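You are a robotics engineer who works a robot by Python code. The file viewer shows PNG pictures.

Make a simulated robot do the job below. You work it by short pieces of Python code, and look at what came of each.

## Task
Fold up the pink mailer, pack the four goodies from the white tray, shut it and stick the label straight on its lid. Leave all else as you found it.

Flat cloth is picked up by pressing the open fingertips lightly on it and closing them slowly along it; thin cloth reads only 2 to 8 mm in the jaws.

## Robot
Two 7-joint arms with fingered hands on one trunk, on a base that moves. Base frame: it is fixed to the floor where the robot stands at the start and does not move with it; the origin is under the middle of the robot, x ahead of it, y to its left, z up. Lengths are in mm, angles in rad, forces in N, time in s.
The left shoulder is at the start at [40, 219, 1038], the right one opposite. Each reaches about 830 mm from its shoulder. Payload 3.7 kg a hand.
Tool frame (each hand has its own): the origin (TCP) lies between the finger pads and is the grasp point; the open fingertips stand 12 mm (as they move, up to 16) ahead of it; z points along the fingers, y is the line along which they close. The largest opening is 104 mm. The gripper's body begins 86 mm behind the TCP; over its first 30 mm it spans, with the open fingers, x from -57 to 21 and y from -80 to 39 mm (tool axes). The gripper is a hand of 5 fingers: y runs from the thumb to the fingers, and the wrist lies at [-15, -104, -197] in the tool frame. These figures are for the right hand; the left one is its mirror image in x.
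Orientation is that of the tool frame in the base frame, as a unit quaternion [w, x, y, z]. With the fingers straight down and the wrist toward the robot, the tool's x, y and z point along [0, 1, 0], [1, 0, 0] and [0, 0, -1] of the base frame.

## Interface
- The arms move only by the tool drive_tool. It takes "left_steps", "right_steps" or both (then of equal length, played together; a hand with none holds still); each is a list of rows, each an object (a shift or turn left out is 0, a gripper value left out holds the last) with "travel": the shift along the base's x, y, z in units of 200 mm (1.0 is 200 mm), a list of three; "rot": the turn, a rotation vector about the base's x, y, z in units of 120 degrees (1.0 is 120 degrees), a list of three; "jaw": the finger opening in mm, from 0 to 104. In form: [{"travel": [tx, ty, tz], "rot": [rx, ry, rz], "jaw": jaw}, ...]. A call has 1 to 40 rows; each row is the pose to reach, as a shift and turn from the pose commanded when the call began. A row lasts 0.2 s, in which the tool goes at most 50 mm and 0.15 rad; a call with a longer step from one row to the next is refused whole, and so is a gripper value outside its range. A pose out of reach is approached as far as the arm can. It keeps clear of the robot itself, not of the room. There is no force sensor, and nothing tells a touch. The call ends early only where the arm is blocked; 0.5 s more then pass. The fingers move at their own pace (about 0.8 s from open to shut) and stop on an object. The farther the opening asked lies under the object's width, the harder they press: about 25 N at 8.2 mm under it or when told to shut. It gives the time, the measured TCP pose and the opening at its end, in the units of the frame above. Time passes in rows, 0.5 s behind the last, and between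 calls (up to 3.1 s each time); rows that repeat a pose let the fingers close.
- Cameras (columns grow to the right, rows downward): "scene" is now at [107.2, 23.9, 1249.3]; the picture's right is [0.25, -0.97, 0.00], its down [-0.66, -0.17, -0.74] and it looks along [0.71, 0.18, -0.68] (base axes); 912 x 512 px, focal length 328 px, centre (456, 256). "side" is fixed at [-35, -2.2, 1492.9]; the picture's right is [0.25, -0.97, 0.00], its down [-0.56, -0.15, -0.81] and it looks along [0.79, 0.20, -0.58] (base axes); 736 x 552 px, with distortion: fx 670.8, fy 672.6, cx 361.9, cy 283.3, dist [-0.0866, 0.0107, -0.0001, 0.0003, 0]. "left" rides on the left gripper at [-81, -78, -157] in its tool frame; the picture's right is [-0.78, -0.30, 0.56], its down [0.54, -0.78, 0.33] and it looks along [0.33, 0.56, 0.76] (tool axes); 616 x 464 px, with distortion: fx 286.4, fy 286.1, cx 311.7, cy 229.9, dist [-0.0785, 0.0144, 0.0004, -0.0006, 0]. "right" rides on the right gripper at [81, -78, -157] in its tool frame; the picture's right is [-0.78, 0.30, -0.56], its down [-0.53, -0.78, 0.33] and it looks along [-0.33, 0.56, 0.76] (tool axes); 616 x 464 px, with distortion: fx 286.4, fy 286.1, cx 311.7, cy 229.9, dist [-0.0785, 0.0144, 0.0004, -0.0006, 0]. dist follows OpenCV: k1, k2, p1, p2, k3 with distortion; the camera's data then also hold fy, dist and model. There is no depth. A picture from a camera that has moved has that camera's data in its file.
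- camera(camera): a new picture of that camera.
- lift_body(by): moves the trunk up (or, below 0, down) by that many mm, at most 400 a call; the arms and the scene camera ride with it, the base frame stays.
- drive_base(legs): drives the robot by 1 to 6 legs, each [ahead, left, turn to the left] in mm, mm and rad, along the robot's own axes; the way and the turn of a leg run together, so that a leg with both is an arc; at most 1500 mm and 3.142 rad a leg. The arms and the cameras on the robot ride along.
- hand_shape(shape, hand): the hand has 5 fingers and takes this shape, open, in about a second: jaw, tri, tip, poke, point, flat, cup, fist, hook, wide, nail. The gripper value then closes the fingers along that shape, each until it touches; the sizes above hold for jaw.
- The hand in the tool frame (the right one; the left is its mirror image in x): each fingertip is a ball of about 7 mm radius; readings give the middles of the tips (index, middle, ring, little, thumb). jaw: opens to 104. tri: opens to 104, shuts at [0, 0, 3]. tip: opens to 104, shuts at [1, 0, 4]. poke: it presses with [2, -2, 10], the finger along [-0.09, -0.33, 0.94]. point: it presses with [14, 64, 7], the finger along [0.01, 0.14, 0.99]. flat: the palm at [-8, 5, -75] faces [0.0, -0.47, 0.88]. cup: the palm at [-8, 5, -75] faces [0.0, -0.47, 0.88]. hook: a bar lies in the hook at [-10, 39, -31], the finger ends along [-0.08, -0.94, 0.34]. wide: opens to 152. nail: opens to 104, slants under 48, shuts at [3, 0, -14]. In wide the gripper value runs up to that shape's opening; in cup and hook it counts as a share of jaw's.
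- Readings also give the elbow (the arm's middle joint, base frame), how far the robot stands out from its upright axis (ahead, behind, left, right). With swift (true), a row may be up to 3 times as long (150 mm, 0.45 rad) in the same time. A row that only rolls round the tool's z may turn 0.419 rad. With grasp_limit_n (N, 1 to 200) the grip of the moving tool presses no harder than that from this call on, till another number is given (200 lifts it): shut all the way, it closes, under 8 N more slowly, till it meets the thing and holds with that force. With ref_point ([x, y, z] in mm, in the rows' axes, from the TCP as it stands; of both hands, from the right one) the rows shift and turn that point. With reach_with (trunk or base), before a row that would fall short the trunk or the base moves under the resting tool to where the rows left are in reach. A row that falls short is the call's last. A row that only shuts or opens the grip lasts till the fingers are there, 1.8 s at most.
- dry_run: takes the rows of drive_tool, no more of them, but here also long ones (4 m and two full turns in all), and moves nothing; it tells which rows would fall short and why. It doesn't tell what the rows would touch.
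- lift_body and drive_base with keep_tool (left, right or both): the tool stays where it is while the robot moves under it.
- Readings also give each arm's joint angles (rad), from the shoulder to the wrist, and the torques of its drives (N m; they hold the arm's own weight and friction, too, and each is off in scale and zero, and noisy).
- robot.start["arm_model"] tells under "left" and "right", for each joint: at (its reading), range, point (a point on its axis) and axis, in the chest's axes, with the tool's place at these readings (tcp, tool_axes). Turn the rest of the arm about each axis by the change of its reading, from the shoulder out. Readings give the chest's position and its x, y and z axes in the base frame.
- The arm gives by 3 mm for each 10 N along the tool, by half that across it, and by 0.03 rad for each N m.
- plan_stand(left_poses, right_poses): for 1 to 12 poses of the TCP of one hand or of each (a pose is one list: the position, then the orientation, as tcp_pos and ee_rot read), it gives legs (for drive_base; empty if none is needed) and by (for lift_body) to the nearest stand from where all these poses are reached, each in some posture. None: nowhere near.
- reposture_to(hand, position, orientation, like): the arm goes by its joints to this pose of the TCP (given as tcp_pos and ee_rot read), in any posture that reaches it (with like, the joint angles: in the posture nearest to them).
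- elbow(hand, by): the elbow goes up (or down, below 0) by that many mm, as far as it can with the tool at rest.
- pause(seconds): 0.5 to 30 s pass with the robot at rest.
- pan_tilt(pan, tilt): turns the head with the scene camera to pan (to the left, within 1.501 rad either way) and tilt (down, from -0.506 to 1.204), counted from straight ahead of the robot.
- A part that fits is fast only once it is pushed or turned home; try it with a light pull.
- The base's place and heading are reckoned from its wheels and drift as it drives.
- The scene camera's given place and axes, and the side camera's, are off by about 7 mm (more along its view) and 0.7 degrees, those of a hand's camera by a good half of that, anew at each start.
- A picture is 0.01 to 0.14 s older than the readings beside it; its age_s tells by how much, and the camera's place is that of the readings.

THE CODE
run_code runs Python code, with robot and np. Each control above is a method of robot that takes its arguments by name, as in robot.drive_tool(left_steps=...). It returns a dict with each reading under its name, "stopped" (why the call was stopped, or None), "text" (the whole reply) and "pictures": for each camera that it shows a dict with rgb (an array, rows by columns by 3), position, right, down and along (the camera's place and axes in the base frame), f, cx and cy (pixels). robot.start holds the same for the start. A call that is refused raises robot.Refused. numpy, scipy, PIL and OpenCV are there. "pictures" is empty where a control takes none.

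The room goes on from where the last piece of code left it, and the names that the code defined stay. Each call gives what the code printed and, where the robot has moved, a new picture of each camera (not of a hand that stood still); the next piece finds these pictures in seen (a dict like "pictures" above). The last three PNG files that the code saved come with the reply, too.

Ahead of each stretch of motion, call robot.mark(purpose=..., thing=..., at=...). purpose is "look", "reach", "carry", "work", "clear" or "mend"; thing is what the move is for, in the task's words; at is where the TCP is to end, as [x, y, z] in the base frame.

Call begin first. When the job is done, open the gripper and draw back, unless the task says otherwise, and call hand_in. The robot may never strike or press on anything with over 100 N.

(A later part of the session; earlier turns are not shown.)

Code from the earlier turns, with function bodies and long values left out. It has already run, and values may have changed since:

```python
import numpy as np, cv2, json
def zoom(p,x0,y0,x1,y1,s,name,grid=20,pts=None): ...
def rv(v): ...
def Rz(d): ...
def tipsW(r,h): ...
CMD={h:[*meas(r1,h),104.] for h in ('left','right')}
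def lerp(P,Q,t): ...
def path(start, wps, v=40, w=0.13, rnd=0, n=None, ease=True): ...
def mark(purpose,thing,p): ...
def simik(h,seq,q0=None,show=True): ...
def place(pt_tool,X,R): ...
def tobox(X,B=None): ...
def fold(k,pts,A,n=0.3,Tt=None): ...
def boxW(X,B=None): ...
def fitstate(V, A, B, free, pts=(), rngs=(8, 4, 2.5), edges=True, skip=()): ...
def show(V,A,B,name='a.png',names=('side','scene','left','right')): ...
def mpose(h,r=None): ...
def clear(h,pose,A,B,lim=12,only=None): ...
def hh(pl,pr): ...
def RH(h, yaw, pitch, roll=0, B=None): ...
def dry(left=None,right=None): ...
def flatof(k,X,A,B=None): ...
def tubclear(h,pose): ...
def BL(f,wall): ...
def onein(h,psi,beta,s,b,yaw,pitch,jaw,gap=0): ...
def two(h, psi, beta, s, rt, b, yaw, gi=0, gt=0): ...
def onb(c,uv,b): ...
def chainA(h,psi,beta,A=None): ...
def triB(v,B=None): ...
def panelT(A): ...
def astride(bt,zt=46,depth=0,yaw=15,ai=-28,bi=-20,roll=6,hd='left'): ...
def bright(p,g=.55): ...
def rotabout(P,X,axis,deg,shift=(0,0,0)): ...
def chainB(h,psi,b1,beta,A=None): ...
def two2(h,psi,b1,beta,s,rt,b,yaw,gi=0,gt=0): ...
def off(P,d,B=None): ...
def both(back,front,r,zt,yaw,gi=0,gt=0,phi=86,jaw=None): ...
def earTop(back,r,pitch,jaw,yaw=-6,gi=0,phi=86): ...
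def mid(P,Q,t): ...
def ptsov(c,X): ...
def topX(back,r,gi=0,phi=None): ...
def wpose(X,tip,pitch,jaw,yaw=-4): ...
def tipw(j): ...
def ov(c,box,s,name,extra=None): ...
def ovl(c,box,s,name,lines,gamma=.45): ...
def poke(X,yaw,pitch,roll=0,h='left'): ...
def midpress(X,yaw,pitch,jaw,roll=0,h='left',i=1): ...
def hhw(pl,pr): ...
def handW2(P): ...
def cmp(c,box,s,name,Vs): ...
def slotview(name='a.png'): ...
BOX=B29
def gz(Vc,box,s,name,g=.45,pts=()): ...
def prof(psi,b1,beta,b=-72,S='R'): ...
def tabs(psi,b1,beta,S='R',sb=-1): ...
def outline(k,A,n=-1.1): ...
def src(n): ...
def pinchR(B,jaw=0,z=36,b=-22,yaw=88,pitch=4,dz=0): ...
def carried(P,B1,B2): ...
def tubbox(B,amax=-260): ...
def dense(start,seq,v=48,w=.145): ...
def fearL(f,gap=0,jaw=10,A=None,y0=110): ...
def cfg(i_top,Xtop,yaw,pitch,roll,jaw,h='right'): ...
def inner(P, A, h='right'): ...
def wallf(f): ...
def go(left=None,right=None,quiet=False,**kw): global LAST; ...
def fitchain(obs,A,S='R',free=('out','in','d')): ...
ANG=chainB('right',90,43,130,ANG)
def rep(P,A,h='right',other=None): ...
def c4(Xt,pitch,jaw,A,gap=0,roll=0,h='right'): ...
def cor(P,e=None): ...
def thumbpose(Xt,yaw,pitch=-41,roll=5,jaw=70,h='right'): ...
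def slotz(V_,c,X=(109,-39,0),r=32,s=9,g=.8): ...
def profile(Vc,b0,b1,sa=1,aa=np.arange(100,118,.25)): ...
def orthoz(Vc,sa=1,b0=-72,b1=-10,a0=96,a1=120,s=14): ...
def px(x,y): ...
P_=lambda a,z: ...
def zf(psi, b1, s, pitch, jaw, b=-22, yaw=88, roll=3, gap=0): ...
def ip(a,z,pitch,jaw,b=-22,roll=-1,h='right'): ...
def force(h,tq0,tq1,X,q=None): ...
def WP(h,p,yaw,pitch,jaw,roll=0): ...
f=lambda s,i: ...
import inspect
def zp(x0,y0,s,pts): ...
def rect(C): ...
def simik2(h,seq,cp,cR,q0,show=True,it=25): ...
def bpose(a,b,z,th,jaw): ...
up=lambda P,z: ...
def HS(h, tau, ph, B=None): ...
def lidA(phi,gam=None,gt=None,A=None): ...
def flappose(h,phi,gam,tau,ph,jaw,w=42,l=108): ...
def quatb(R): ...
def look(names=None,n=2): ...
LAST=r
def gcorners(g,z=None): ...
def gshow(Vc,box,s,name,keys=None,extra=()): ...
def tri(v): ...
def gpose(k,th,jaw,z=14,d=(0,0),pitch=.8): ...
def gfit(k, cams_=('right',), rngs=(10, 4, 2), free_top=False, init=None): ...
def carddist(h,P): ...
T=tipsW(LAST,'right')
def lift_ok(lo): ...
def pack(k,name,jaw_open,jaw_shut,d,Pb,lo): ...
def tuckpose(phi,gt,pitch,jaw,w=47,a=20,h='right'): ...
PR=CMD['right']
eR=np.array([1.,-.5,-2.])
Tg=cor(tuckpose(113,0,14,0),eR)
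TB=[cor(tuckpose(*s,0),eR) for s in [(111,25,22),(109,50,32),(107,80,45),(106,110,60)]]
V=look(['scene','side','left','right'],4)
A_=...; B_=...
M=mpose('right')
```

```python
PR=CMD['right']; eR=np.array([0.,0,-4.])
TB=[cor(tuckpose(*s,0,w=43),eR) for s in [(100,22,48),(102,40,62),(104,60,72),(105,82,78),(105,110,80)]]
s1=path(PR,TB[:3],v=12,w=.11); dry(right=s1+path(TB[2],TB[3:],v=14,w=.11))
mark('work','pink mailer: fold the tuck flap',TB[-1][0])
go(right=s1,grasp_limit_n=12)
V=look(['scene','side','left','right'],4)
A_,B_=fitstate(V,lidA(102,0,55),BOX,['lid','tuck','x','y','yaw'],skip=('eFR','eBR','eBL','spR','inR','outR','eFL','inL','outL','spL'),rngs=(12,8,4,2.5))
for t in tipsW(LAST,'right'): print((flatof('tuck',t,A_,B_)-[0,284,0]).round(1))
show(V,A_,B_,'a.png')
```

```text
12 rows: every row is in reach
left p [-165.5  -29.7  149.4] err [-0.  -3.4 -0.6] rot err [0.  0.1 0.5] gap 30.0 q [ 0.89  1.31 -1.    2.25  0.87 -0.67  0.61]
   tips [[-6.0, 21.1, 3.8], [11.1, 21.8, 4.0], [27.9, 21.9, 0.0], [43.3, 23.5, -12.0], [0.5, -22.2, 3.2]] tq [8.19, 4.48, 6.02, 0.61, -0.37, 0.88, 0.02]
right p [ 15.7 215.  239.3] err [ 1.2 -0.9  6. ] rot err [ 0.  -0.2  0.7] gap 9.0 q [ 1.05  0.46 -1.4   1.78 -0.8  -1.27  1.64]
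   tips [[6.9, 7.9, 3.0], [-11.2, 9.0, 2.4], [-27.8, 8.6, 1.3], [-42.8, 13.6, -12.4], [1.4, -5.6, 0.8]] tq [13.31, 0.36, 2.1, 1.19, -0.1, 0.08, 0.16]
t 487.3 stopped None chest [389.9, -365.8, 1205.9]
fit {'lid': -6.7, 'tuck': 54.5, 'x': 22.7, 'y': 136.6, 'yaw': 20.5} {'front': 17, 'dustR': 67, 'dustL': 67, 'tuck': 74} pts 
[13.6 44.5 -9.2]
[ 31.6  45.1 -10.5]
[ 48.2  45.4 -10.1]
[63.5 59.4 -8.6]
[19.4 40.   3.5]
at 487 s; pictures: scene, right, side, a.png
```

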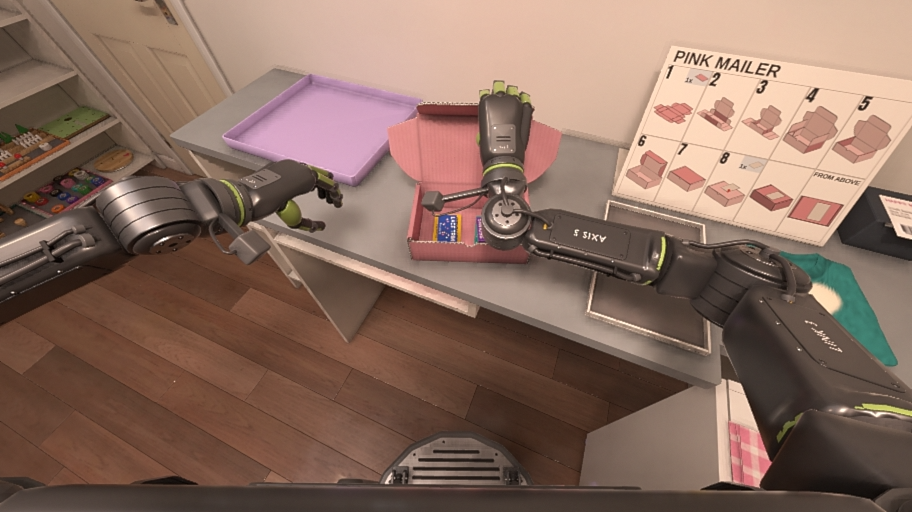

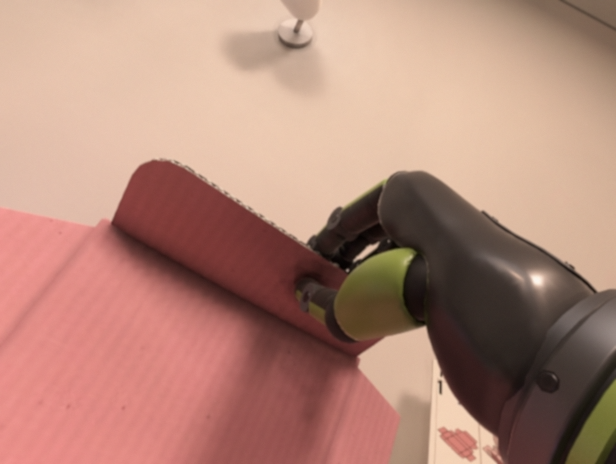

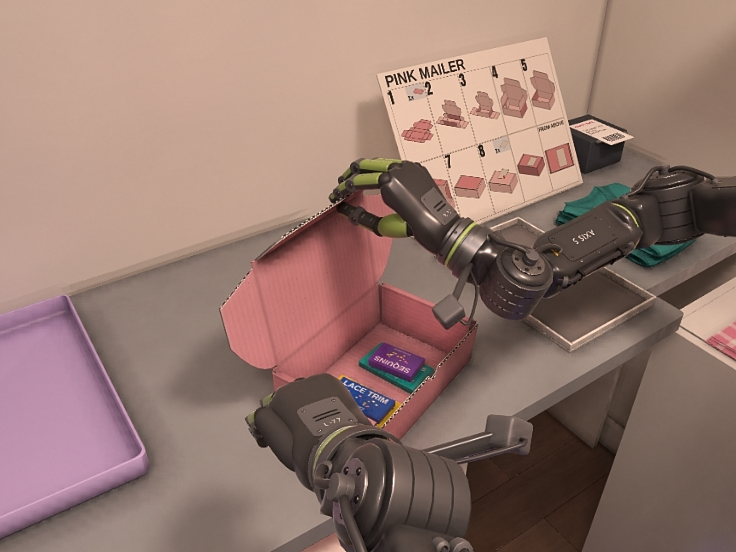

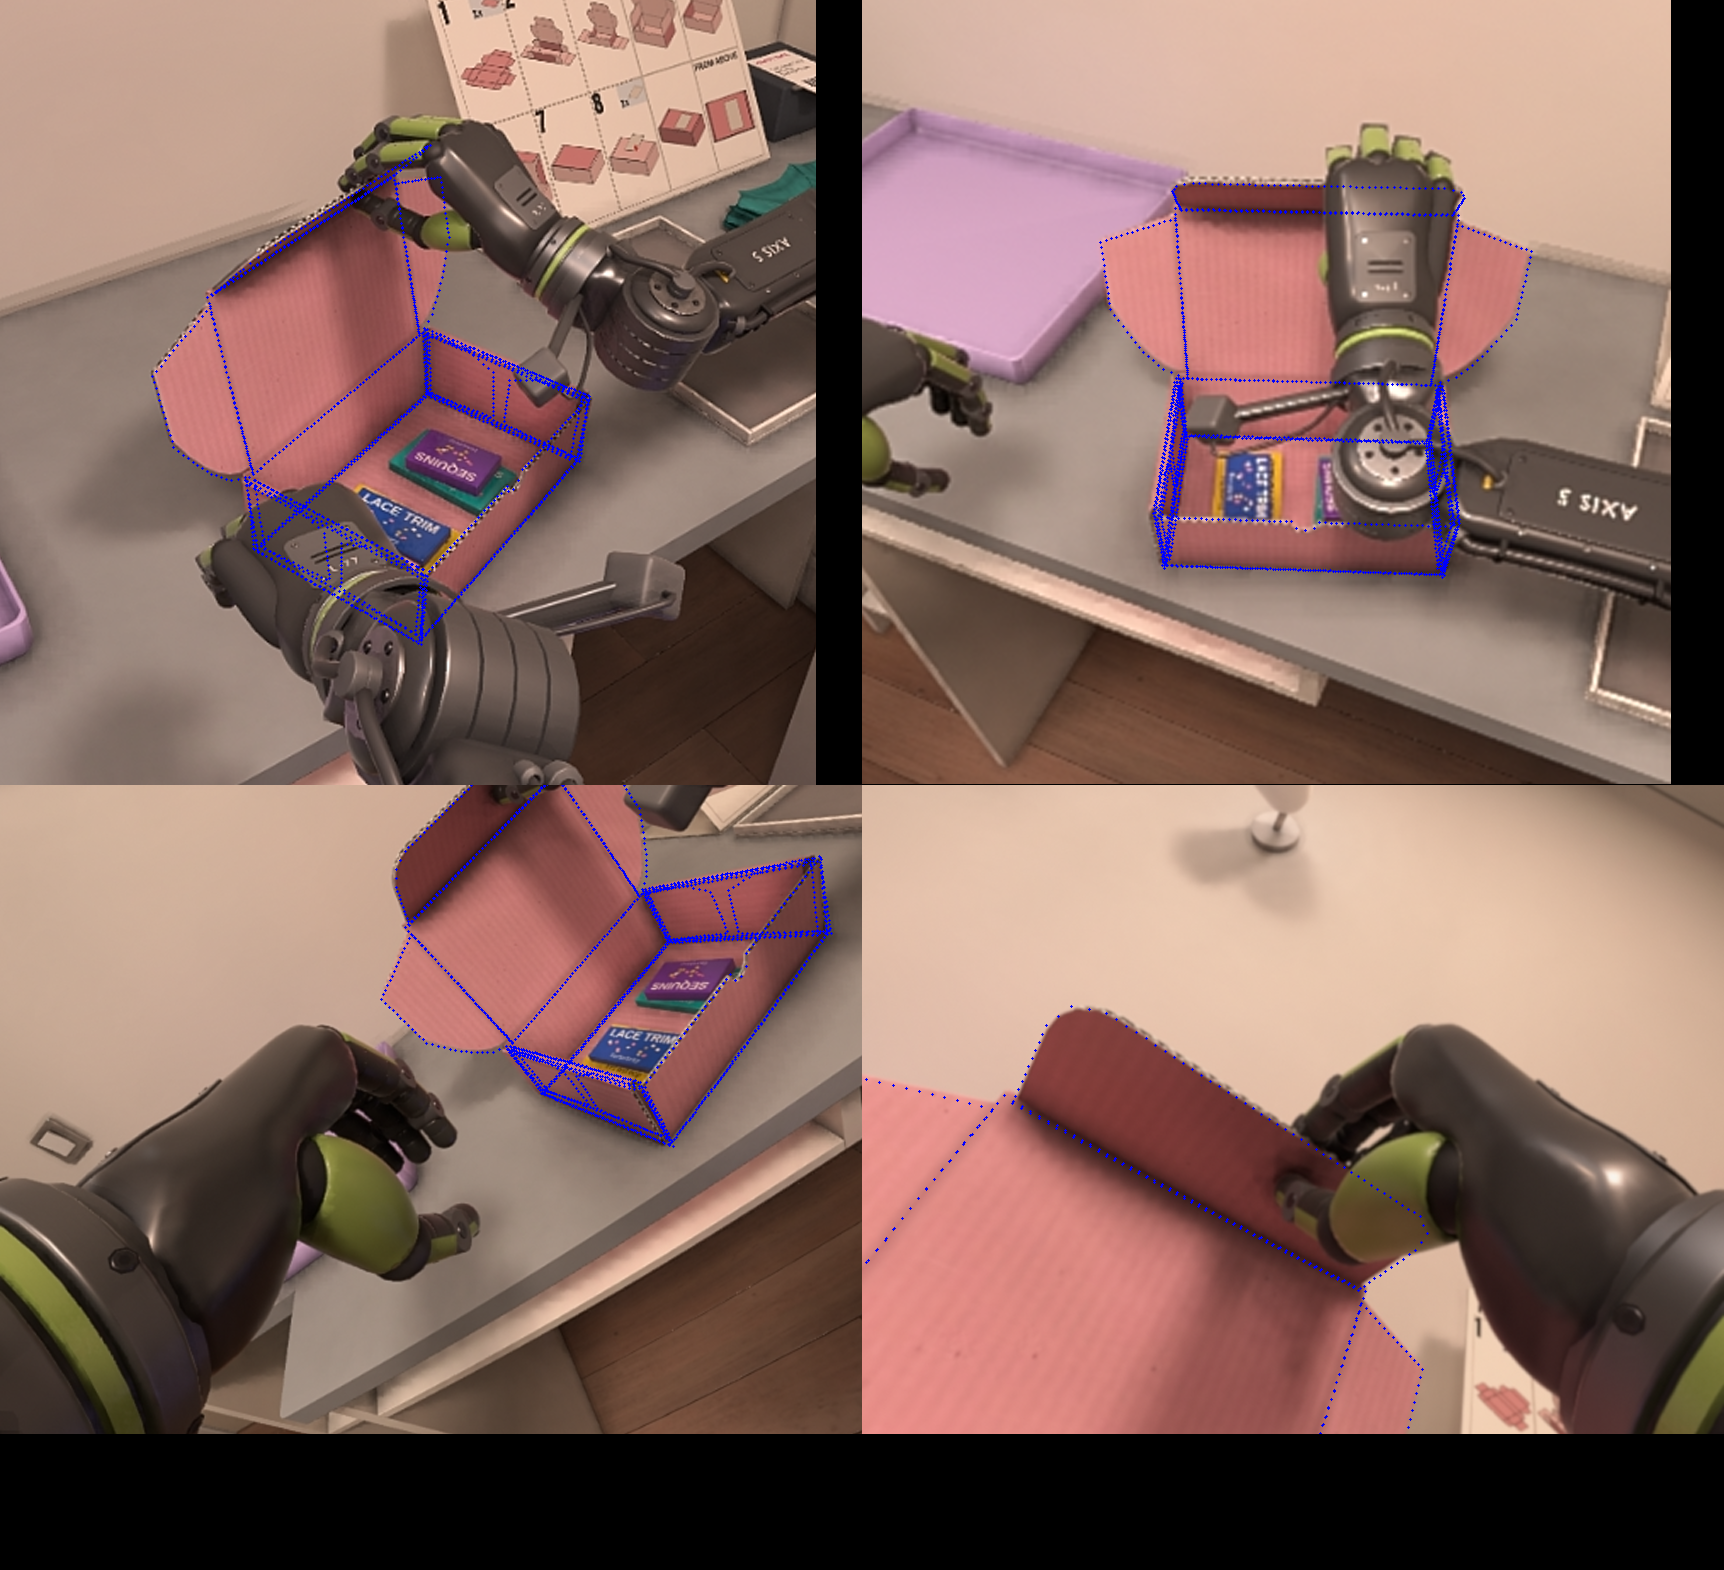

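```python
ANG.update(lid=A_['lid'],tuck=A_['tuck']); BOX[:]=B_
PR=CMD['right']; eR=np.array([0.,0,-4.])
TB=[cor(tuckpose(*s,0,w=43),eR) for s in [(103,75,78),(104,95,82),(105,114,85)]]
print([clear('right',P,lidA(105,0,114),BOX,25,only=['front','outR','base']) for P in TB])
s1=path(PR,TB,v=12,w=.11); dry(right=s1)
go(right=s1,grasp_limit_n=8)
V=look(['scene','side','left','right'],4)
A_,B_=fitstate(V,lidA(104,0,105),BOX,['lid','tuck','x','y','yaw'],skip=('eFR','eBR','eBL','spR','inR','outR','eFL','inL','outL','spL'),rngs=(12,8,4,2.5))
for t in tipsW(LAST,'right'): print((flatof('tuck',t,A_,B_)-[0,284,0]).round(1))
show(V,A_,B_,'a.png')
```

```text
[{}, {}, {'front': (21.3, (-15, -104, -197))}]
5 rows: every row is in reach
left p [-165.2  -29.5  149.5] err [ 0.4 -3.2 -0.5] rot err [0.  0.1 0.5] gap 30.0 q [ 0.89  1.31 -1.    2.25  0.87 -0.67  0.61]
   tips [[-6.0, 21.1, 3.8], [11.1, 21.8, 4.0], [27.9, 21.9, 0.0], [43.3, 23.5, -12.0], [0.5, -22.2, 3.2]] tq [7.68, 5.13, 5.9, 0.88, -0.37, 1.0, -0.06]
right p [ 18.3 208.  198.7] err [ 1.3 -1.2  3.5] rot err [0.4 0.3 0.5] gap 5.4 q [ 0.96  0.39 -1.5   1.57 -1.19 -1.38  1.9 ]
   tips [[4.1, 6.2, 2.1], [-10.9, 8.3, 4.4], [-28.3, 8.0, 0.1], [-41.6, 10.9, -12.1], [0.8, -7.2, 1.8]] tq [12.97, -0.56, 1.73, 1.88, 0.09, 0.32, 0.02]
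t 488.7 stopped None chest [388.8, -366.6, 1204.5]
fit {'lid': -7.9, 'tuck': 112.3, 'x': 22.2, 'y': 138.2, 'yaw': 20.4} {'dustR': 56, 'tuck': 26, 'front': 12, 'dustL': 69} pts 
[16.5 39.1 -5.5]
[31.4 36.2 -6.9]
[48.8 40.2 -7.6]
[ 62.1  51.1 -13.5]
[19.8 42.8  7.4]
at 489 s; pictures: scene, right, side, a.png
```

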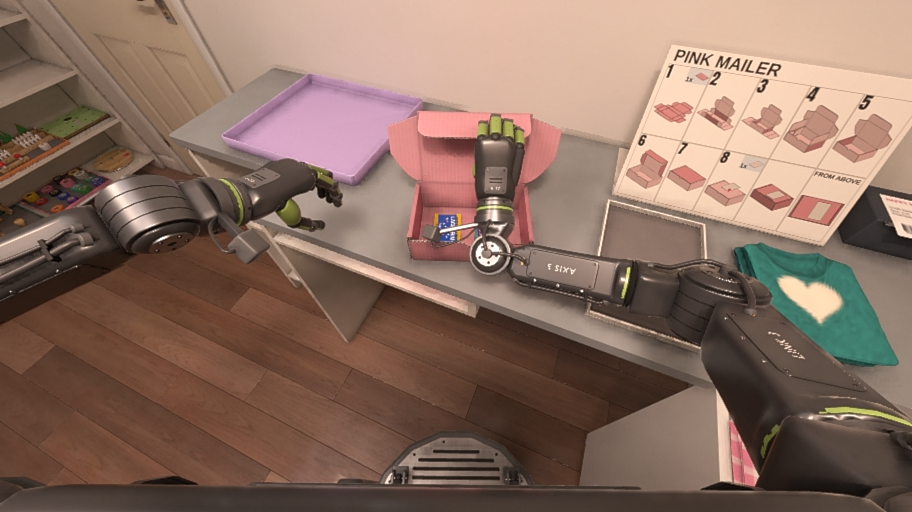

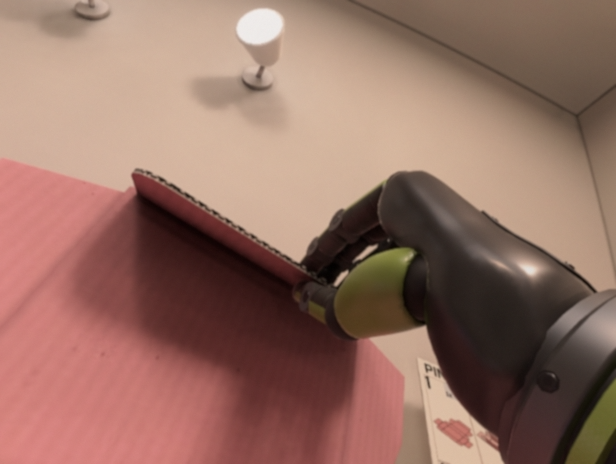

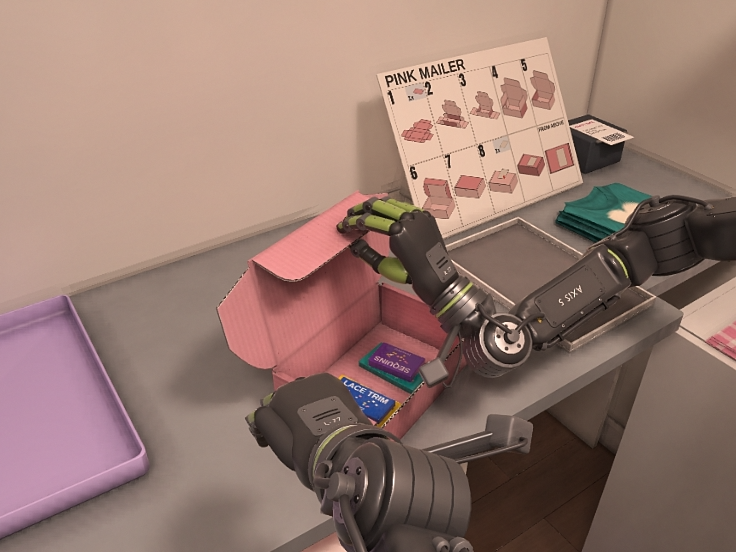

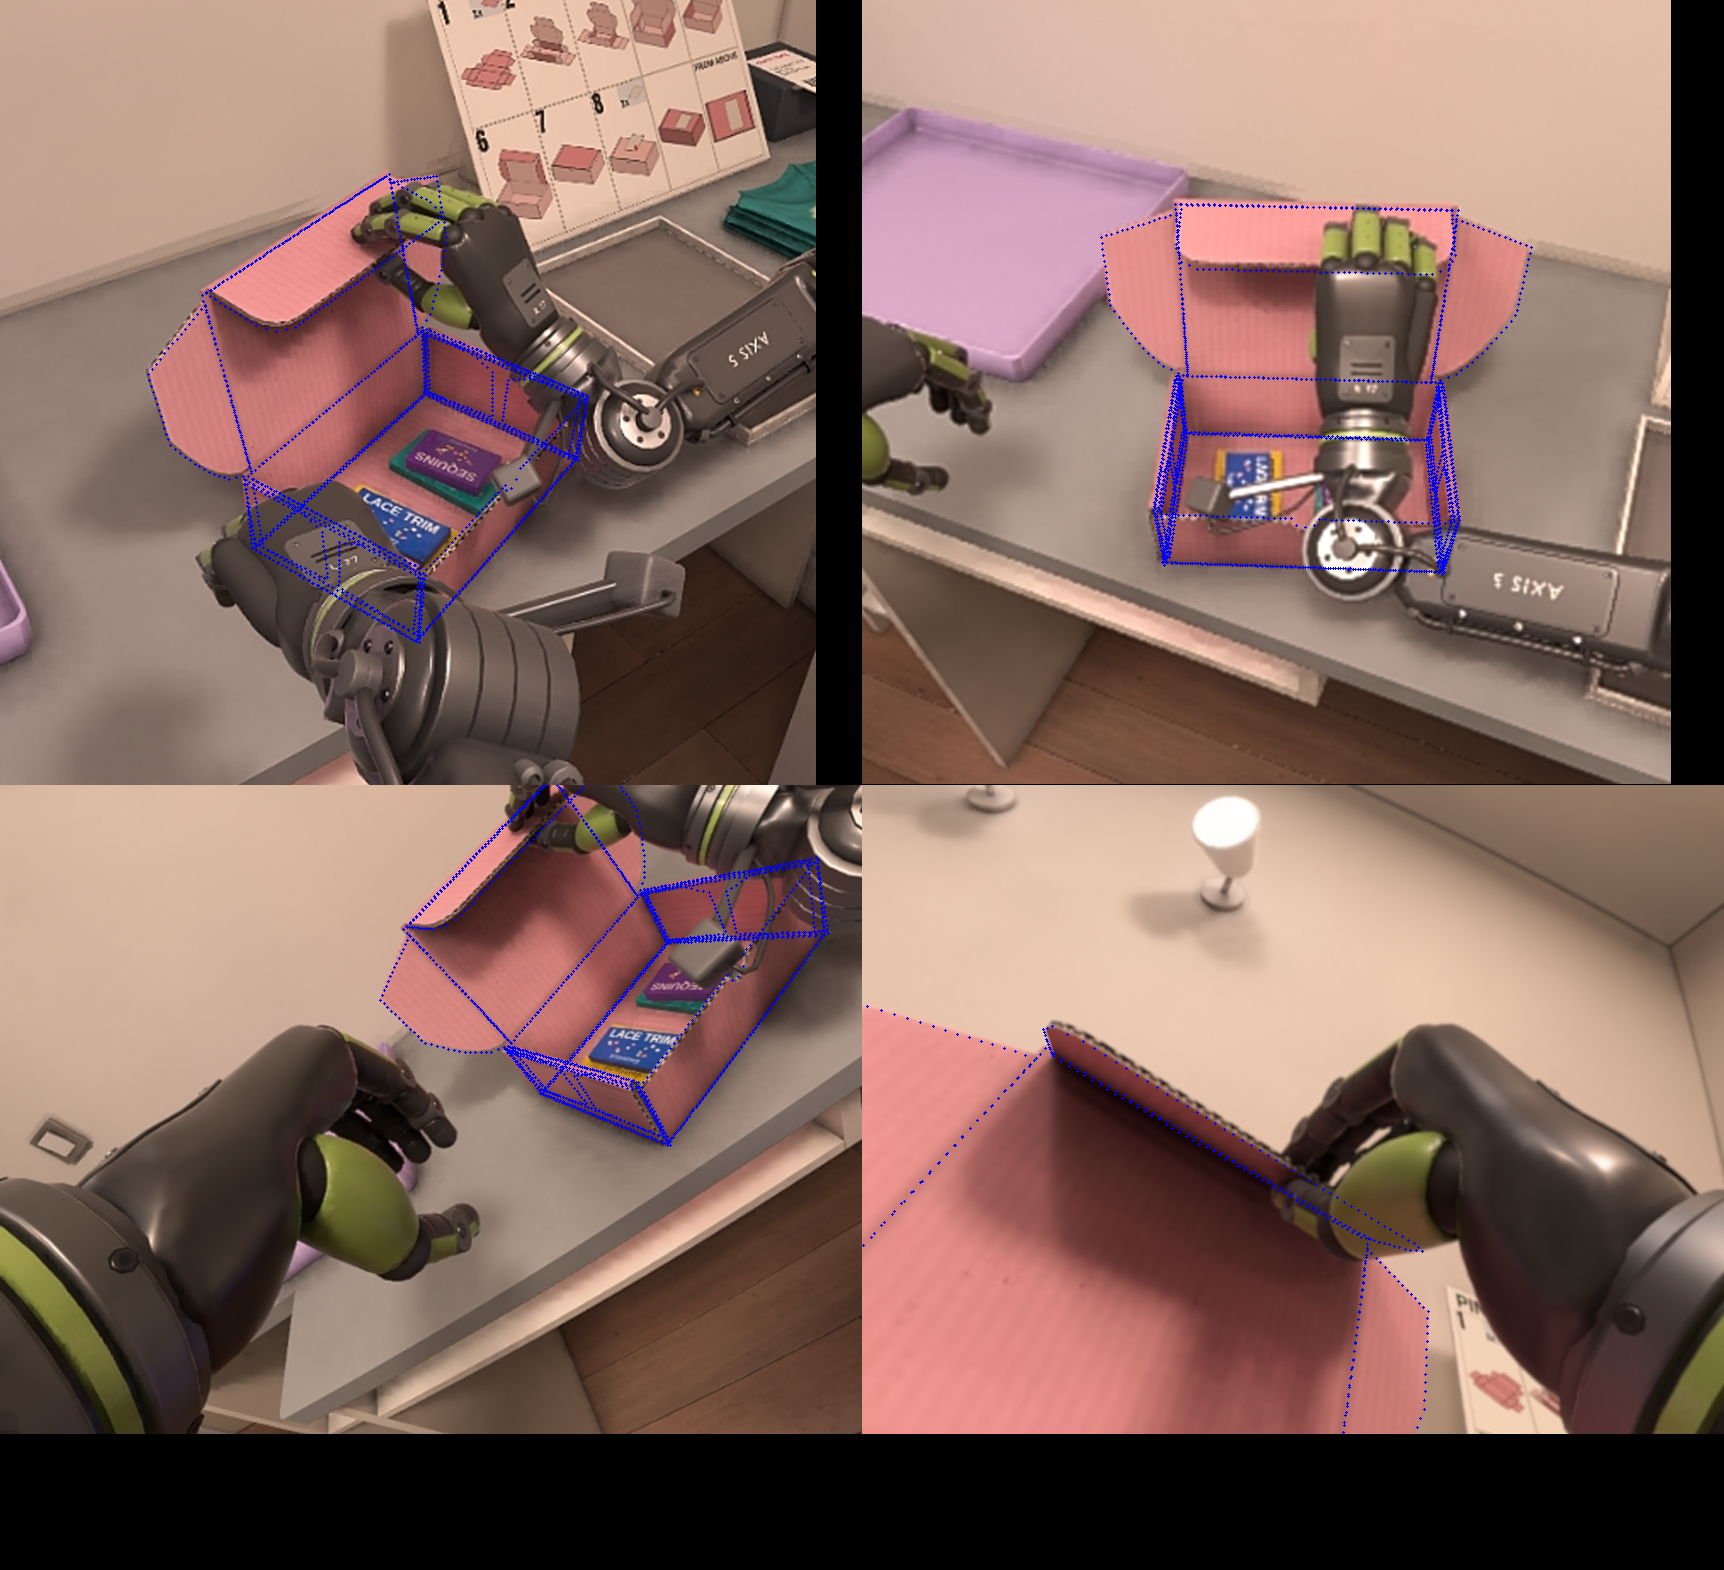

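```python
ANG.update(lid=A_['lid'],tuck=A_['tuck']); BOX[:]=B_
def flap2(h,phi,gam,m,sig,jaw,w=40,l=100,back=0,B=None):
    # hand pose relative to the flap: sig = swivel about the flap's normal (from above), m = lag of the hand behind the flap
    S='R' if h=='right' else 'L'; s=1 if h=='right' else -1; A=lidA(phi,gam)
    R=HS(h,90-gam,phi,B)@rv(np.array([0,1.,0])*np.radians(-s*sig))@rv(np.array([1.,0,0])*np.radians(m))
    X=boxW(fold('dust'+S,(s*(104.5+w),140.5+l),A,n=-1.1),B)[0]
    return (place((0,0,3.5+back),X,R),R,jaw)
Q=Rz(BOX[1]).T
for h_ in ('right','left'):
    P=flap2(h_,90,0,0,30,2); print(h_,(Q@P[1]).round(2).T.tolist()); P=flap2(h_,90,90,30,0,2); print(h_,(Q@P[1]).round(2).T.tolist(),(Q@HS(h_,30,90)).round(2).T.tolist())
for sig in (20,30):
    stg=[(106,0,-5),(104,25,-5),(102,50,0),(99,75,16),(94,97,32),(74,97,32),(54,97,32)]
    FL=[flap2('left',*s,sig,2) for s in stg]; FR=[flap2('right',*s,sig,2) for s in stg]
    for s,a,b in zip(stg,FL,FR): print(s,tobox(b[0]).round(0),round(hh(a,b)),clear('right',b,lidA(s[0],s[1],57),BOX,15))
    for h_,F in (('left',FL),('right',FR)):
        o=simik(h_,path(CMD[h_],F))
```

```text
right [[-0.5, -0.0, 0.87], [0.0, 1.0, 0.0], [-0.87, -0.0, -0.5]]
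right [[0.0, -0.0, 1.0], [0.87, 0.5, 0.0], [-0.5, 0.87, 0.0]] [[0.0, -0.0, 1.0], [0.87, 0.5, 0.0], [-0.5, 0.87, 0.0]]
left [[-0.5, 0.0, -0.87], [0.0, 1.0, 0.0], [0.87, 0.0, -0.5]]
left [[-0.0, 0.0, -1.0], [-0.87, 0.5, 0.0], [0.5, 0.87, 0.0]] [[-0.0, 0.0, -1.0], [-0.87, 0.5, 0.0], [0.5, 0.87, 0.0]]
(106, 0, -5) [148. 107. 164.] 272 {'dustR': (-1.9, (0, -7, 3))}
(104, 25, -5) [144.  86. 169.] 262 {'dustR': (-1.9, (0, -7, 3))}
(102, 50, 0) [133.  68. 172.] 230 {'dustR': (-1.9, (0, -7, 3))}
(99, 75, 16) [118.  54. 173.] 159 {'dustR': (-2.3, (0, -7, 3))}
(94, 97, 32) [102.  43. 170.] 88 {'dustR': (-3.2, (0, -7, 3))}
(74, 97, 32) [102.  10. 152.] 88 {'dustR': (-3.2, (0, -7, 3))}
(54, 97, 32) [102. -15. 123.] 88 {'front': (9.7, (-42, -5, -95)), 'eFR': (9.7, (-42, -5, -95)), 'dustR': (-3.2, (0, -7, 3)), 'outR': (2.1, (-43, 12, -16)), 'spR': (2.3, (-43, 12, -16)), 'inR': (4.1, (-43, 9, -12))}
left max err 12.6 0.333 min margin 0.02 at row 25 [ 0.08  0.06 -0.56  1.74 -1.56 -0.73  2.98] end [ 0.16  0.19 -0.72  1.68 -1.58 -0.9   2.98]
right max err 12.8 0.337 min margin 0.02 at row 29 [ 0.    0.09 -0.44  1.82 -1.56 -0.69  2.98] end [ 0.08  0.25 -0.61  1.76 -1.58 -0.88  2.98]
(106, 0, -5) [148. 107. 164.] 270 {'dustR': (-1.9, (0, -7, 3))}
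(104, 25, -5) [144.  86. 170.] 262 {'dustR': (-1.9, (0, -7, 3))}
(102, 50, 0) [133.  68. 173.] 225 {'dustR': (-1.9, (0, -7, 3))}
(99, 75, 16) [117.  54. 173.] 152 {'dustR': (-2.3, (0, -7, 3))}
(94, 97, 32) [102.  44. 171.] 91 {'dustR': (-3.2, (0, -7, 3))}
(74, 97, 32) [102.  10. 152.] 91 {'dustR': (-3.2, (0, -7, 3))}
(54, 97, 32) [102. -15. 123.] 91 {'front': (12.7, (-43, 1, -87)), 'eFR': (9.1, (-44, 15, -21)), 'dustR': (-3.2, (0, -7, 3)), 'outR': (2.3, (-43, 12, -16)), 'spR': (2.5, (-43, 12, -16)), 'inR': (3.9, (-43, 9, -12))}
left max err 0.0 0.000 min margin 0.08 at row 25 [ 0.05  0.05 -0.54  1.83 -1.34 -0.72  2.92] end [ 0.05  0.05 -0.54  1.83 -1.34 -0.72  2.92]
right max err 0.0 0.000 min margin 0.09 at row 30 [-0.01  0.1  -0.45  1.9  -1.31 -0.72  2.91] end [-0.01  0.1  -0.45  1.9  -1.31 -0.72  2.91]
at 489 s; pictures: none, as the robot has not moved
```

```python
PR=CMD['right']; PL=CMD['left']; SIG=38
HR=flap2('right',106,0,-5,SIG,46,l=108,back=52); HL=flap2('left',106,0,-5,SIG,46,l=108,back=52)
O1=off((PR[0],PR[1],24),(0,-2,8)); O2=(off(PR,(4,-14,18))[0],RH('right',0,80,0),50); O3=(off(PR,(40,-48,22))[0],lerp(O2,HR,.15)[1],52)
O4=(boxW((175,35,215)).ravel(),lerp(O2,HR,.7)[1],50)
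sR=[O1]+path(O1,[(*O2,14),(*O3,30),(*O4,42),(*HR,30)],rnd=2,w=.14)
sL=path(PL,[(boxW((-235,40,195)).ravel(),lerp(PL,HL,.65)[1],44,36),(*HL,26)],rnd=1)
sL=[PL]*(len(sR)-len(sL))+sL
At=lidA(106,0,57)
print(len(sR),[(tobox(p[0]).round(0).tolist(),clear('right',p,At,BOX,12)) for p in sR]); print([(clear('left',p,At,BOX,15),tubclear('left',p)) for p in sL[-6:]])
stg=[(106,0,-5),(104,25,-5),(102,50,0),(99,75,16),(94,97,32),(75,97,32),(56,97,32)]
FL=[flap2('left',*s,SIG,2,l=108) for s in stg]; FR=[flap2('right',*s,SIG,2,l=108) for s in stg]
for s,a,b in zip(stg,FL,FR): print(s,tobox(b[0]).round(0),round(hh(a,b)),clear('right',b,lidA(s[0],s[1],57),BOX,15))
fR=path(HR,FR,n=18); fL=path(HL,FL,n=18)
dry(left=sL+fL,right=sR+fR); o=simik('left',sL+fL); o=simik('right',sR+fR)
```

```text
16 [([20.0, 66.0, 203.0], {'tuck': (9.8, (-11, 35, -5))}), ([22.0, 61.0, 207.0], {'tuck': (8.5, (-11, 35, -3))}), ([35.0, 44.0, 214.0], {}), ([53.0, 31.0, 216.0], {}), ([69.0, 27.0, 216.0], {}), ([86.0, 25.0, 217.0], {}), ([102.0, 26.0, 216.0], {}), ([118.0, 28.0, 216.0], {}), ([134.0, 30.0, 216.0], {}), ([148.0, 35.0, 215.0], {}), ([160.0, 42.0, 214.0], {}), ([171.0, 51.0, 213.0], {}), ([179.0, 65.0, 211.0], {}), ([184.0, 84.0, 208.0], {}), ([187.0, 104.0, 206.0], {}), ([189.0, 114.0, 204.0], {})]
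[({}, 133), ({}, 124), ({}, 118), ({}, 114), ({}, 112), ({}, 112)]
(106, 0, -5) [148. 110. 172.] 269 {'dustR': (-1.9, (0, -7, 3))}
(104, 25, -5) [144.  88. 178.] 262 {'dustR': (-1.9, (0, -7, 3))}
(102, 50, 0) [133.  70. 181.] 195 {'dustR': (-1.9, (0, -7, 3))}
(99, 75, 16) [117.  56. 182.] 144 {'dustR': (-2.3, (0, -7, 3))}
(94, 97, 32) [102.  44. 179.] 95 {'dustR': (-3.2, (0, -7, 3))}
(75, 97, 32) [102.   9. 162.] 95 {'dustR': (-3.2, (0, -7, 3))}
(56, 97, 32) [102. -18. 134.] 95 {'dustR': (-3.2, (0, -7, 3)), 'outR': (13.7, (-44, 15, -21)), 'spR': (13.9, (-44, 15, -21)), 'inR': (14.8, (-43, 9, -12))}
34 rows: every row is in reach
left max err 0.0 0.000 min margin 0.25 at row 27 [ 1.01  0.34 -0.93  1.8   0.26 -1.76  2.52] end [ 0.14  0.14 -0.64  1.97 -0.93 -0.98  2.62]
right max err 0.0 0.000 min margin 0.24 at row 27 [ 0.98  0.49 -0.89  1.89  0.3  -1.77  2.55] end [ 0.07  0.21 -0.54  2.05 -0.91 -0.97  2.62]
at 489 s; pictures: scene, side
```

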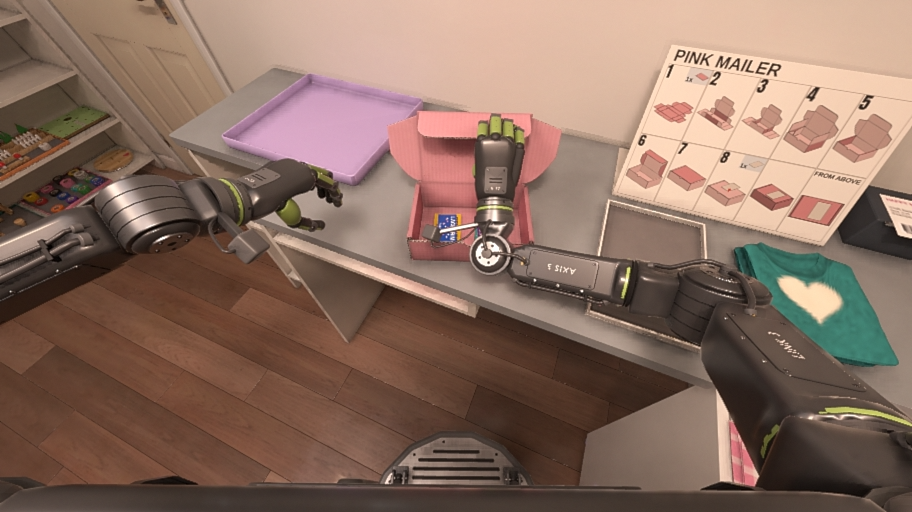

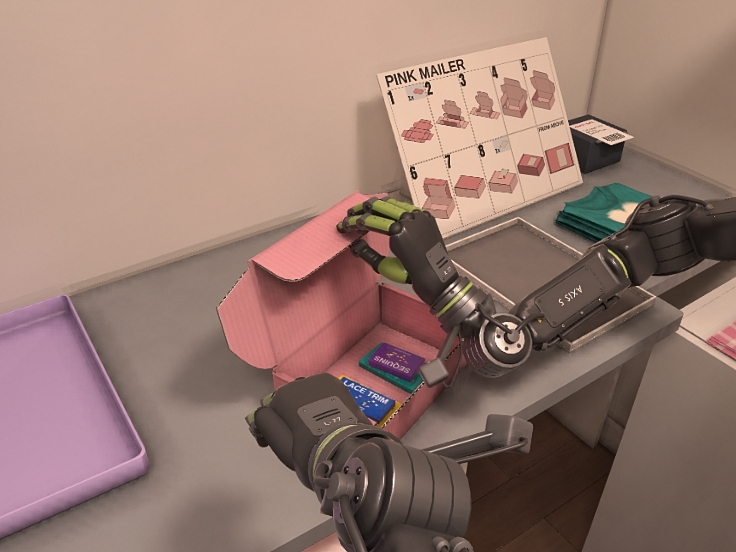

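```python
mark('reach','pink mailer: both dust flaps',HR[0])
go(left=sL,right=sR,grasp_limit_n=200)
V=look(['scene','side','left','right'],8)
SK=('eFR','eBR','eBL','spR','inR','outR','eFL','inL','outL','spL')
A_,B_=fitstate(V,lidA(106,0,57),BOX,['lid','tuck','dustR','dustL','x','y','yaw'],skip=SK,rngs=(12,8,4,2.5))
show(V,A_,B_,'a.png')
```

```text
left p [-195.   174.3  204.2] err [-0.4 -4.9 -0. ] rot err [-0.3  0.2  0.4] gap 44.7 q [ 1.26  0.6  -0.92  1.05  1.6  -1.08  0.69]
   tips [[-6.0, 28.6, 3.4], [10.3, 30.4, 4.0], [26.8, 30.2, 0.0], [43.0, 33.4, -12.5], [-0.1, -29.7, 3.3]] tq [16.34, 1.0, 4.99, 2.13, 0.4, 0.81, -0.08]
right p [161.2 310.9 205.5] err [ 1.9 -0.1  1.3] rot err [ 0.2  0.3 -0. ] gap 46.7 q [ 1.36  0.79 -1.18  1.1   1.85 -0.96  0.64]
   tips [[6.5, 29.6, 3.6], [-11.2, 30.8, 4.2], [-28.4, 29.9, 0.6], [-41.6, 33.1, -11.7], [-1.0, -31.4, 2.9]] tq [19.28, 1.7, 3.24, 1.56, 0.56, 1.1, 0.01]
t 493.3 stopped None chest [390.4, -363.9, 1207.8]
fit {'lid': -15.6, 'tuck': 60.3, 'dustR': 12.7, 'dustL': 3.6, 'x': 21.9, 'y': 141.5, 'yaw': 21.2} {'dustR': 68, 'tuck': 121, 'front': 32, 'dustL': 58} pts
at 493 s; pictures: scene, right, left, side, a.png
```

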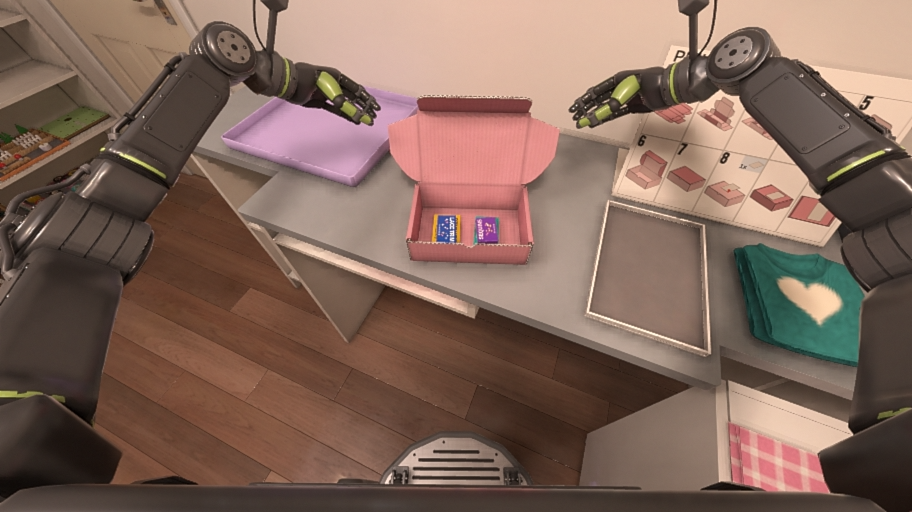

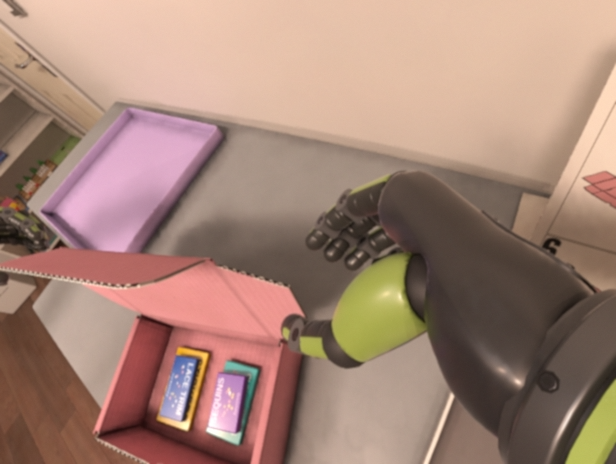

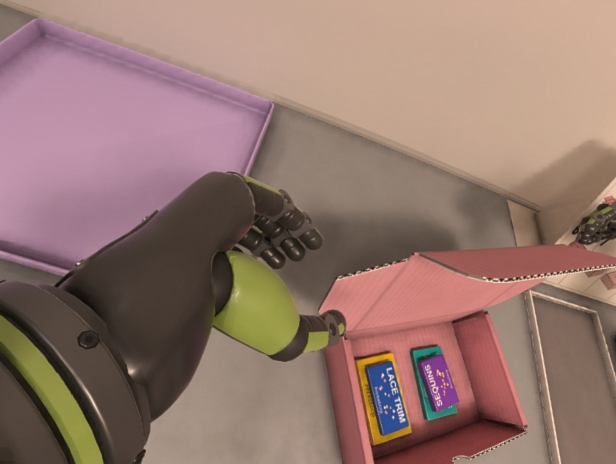

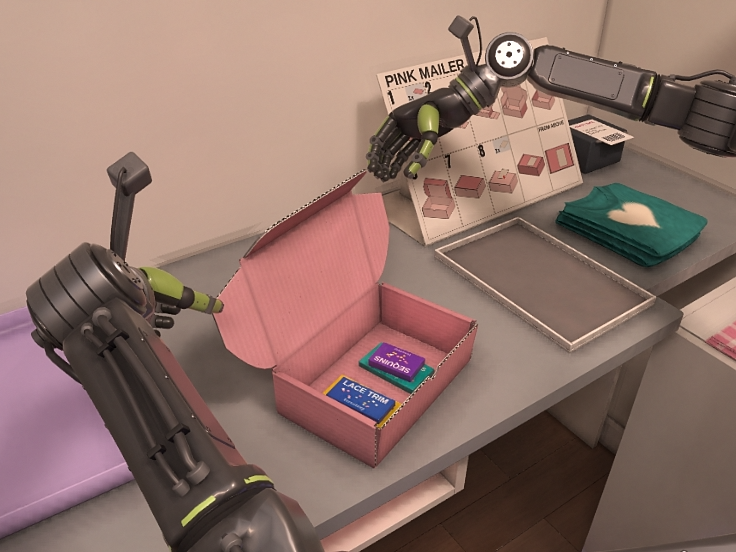

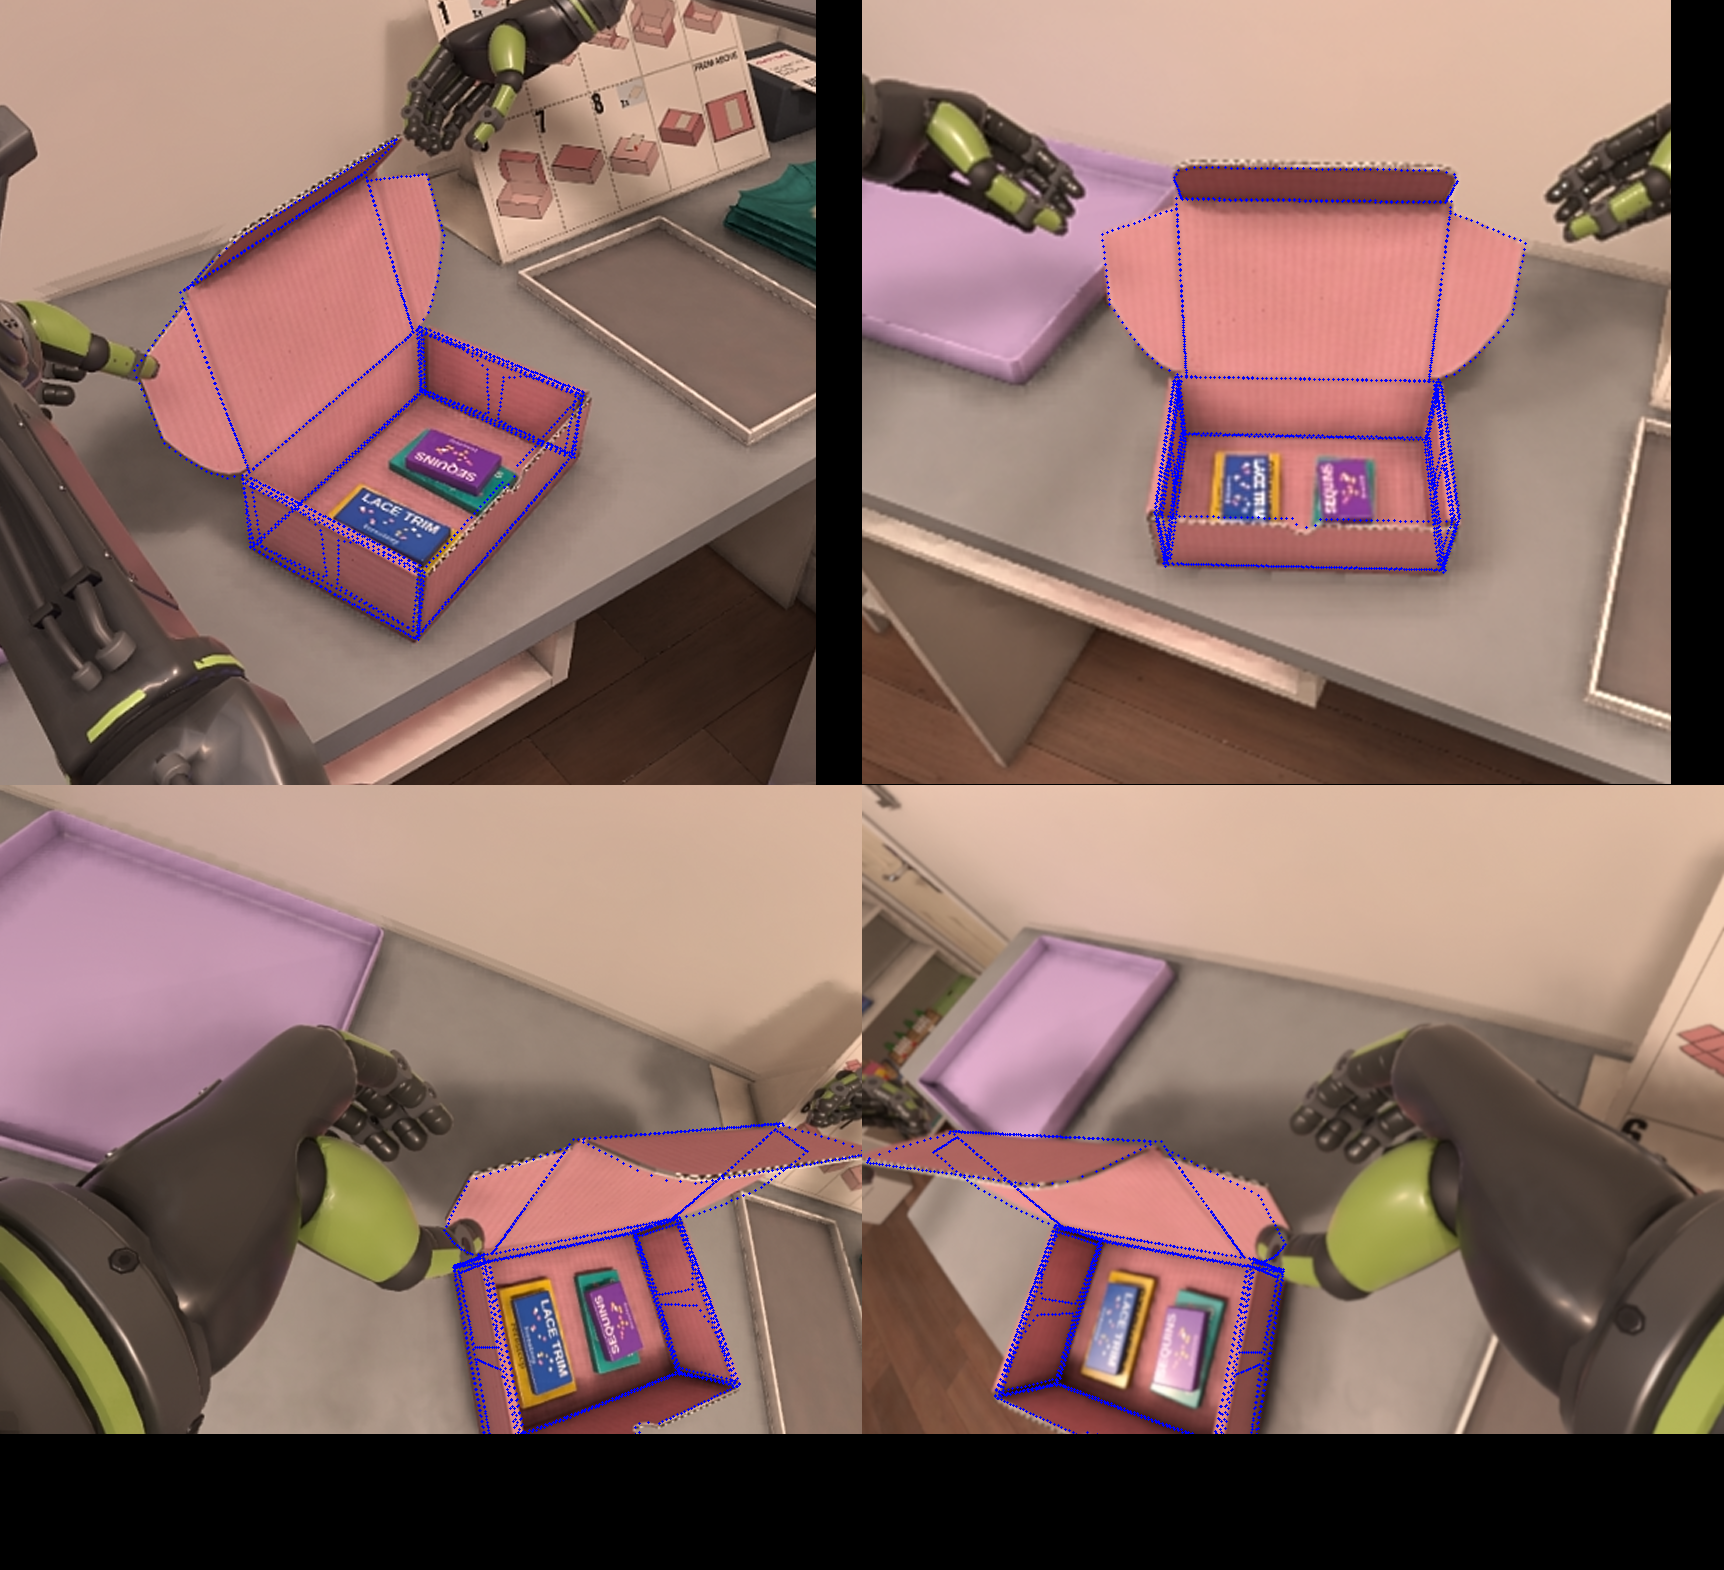

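```python
BOX[:]=[np.array([22.3,139.5,0.]),21.2,0.]
A_,B_=fitstate(V,A_,BOX,['lid','tuck','dustR','dustL'],skip=SK+('front',),rngs=(5,3,2.5)); ANG.update(A_)
phi0=180-ANG['back']-ANG['lid']; g0={'right':ANG['dustR'],'left':ANG['dustL']}
EE={'right':np.array([-1.5,0,-1.]),'left':np.array([0.3,4.,0.])}
SEQ={}; GR={}
for h_ in ('left','right'):
    Gp=cor(flap2(h_,phi0,g0[h_],-3+g0[h_]*.5,SIG,0,l=106),EE[h_]); GR[h_]=Gp; P=CMD[h_]
    SEQ[h_]=[(*lerp(P,Gp,.3)[:2],44),(*lerp(P,Gp,.65)[:2],38),(*lerp(P,Gp,.92)[:2],28),(Gp[0],Gp[1],14),Gp,Gp]
    print([clear(h_,p,ANG,BOX,8) for p in SEQ[h_][:4]])
mark('reach','pink mailer: both dust flaps',GR['right'][0])
go(left=SEQ['left'],right=SEQ['right'],grasp_limit_n=8,quiet=True)
for h_ in ('left','right'): print(LAST[h_+'_finger_gap'],[(flatof('dust'+h_[0].upper(),t,ANG,BOX)-[0,140.5,0]).round(1).tolist() for t in tipsW(LAST,h_)])
st=[(phi0-2,28,-3),(phi0-5,55,0)]
SEQ={h_:path(GR[h_],[cor(flap2(h_,*s,SIG,0,l=106),EE[h_]) for s in st],n=8) for h_ in GR}
mark('work','pink mailer: fold both dust flaps in',SEQ['right'][-1][0])
go(left=SEQ['left'],right=SEQ['right'])
V=look(['scene','side','left','right'],4)
A_,B_=fitstate(V,lidA(phi0-5,55),BOX,['lid','tuck','dustR','dustL','x','y','yaw'],skip=SK,rngs=(10,6,4,2.5))
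for h_ in ('left','right'): print(LAST[h_+'_finger_gap'],[(flatof('dust'+h_[0].upper(),t,A_,B_)-[0,140.5,0]).round(1).tolist() for t in tipsW(LAST,h_)])
show(V,A_,B_,'a.png')
```

```text
fit {'lid': -16.3, 'tuck': 60.4, 'dustR': 11.8, 'dustL': 3.0} {'dustR': 65, 'tuck': 127, 'dustL': 58} pts 
[{}, {}, {}, {'dustL': (2.8, (0, -15, 3))}]
[{}, {}, {}, {'dustR': (5.5, (0, -15, 3))}]
1.4 [[-141.8, 110.7, -5.7], [-153.3, 98.0, -6.8], [-165.4, 86.4, -6.9], [-185.0, 83.3, -3.7], [-146.9, 107.9, 8.3]]
0.0 [[141.7, 111.4, -5.0], [150.6, 97.6, -7.8], [165.8, 87.3, -11.4], [183.7, 83.2, -4.9], [147.3, 107.8, 6.6]]
left p [-126.9  162.   180.3] err [-1.5 -3.5  0.3] rot err [-0.1 -0.2  0.4] gap 0.0 q [ 1.33  0.52 -1.26  1.67  0.63 -1.51  2.3 ]
   tips [[-6.4, 5.4, 4.2], [10.7, 3.8, 3.1], [27.0, 3.4, -0.5], [42.5, 2.8, -12.6], [-0.5, -9.2, 3.4]] tq [15.61, -2.09, 6.11, 1.51, -0.51, 0.83, 0.06]
right p [120.8 256.1 182.4] err [5.5 0.6 3.4] rot err [ 0.6  0.4 -0.3] gap 0.0 q [ 1.54  0.72 -1.55  1.77  0.77 -1.35  2.43]
   tips [[5.6, 5.0, 4.9], [-10.9, 5.9, 3.7], [-26.5, 10.3, 0.2], [-41.8, 1.2, -13.0], [-0.4, -8.1, 3.4]] tq [18.25, -3.03, 4.23, 1.22, -0.95, 1.15, 0.07]
t 498.1 stopped None chest [392.3, -364.8, 1208.0]
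fit {'lid': -18.8, 'tuck': 57.6, 'dustR': 38.7, 'dustL': 60.7, 'x': 22.0, 'y': 122.9, 'yaw': 19.2} {'dustR': 35, 'tuck': 62, 'front': 6, 'dustL': 26} pts 
0.0 [[-141.3, 111.1, -6.6], [-151.1, 97.1, -6.4], [-162.6, 85.1, -7.4], [-180.9, 78.1, -8.2], [-145.9, 105.7, 7.4]]
0.0 [[143.9, 114.9, -2.2], [153.7, 101.6, -1.7], [165.8, 90.7, -4.0], [182.1, 83.8, 9.2], [144.9, 109.4, 11.2]]
at 498 s; pictures: scene, right, left, side, a.png
```

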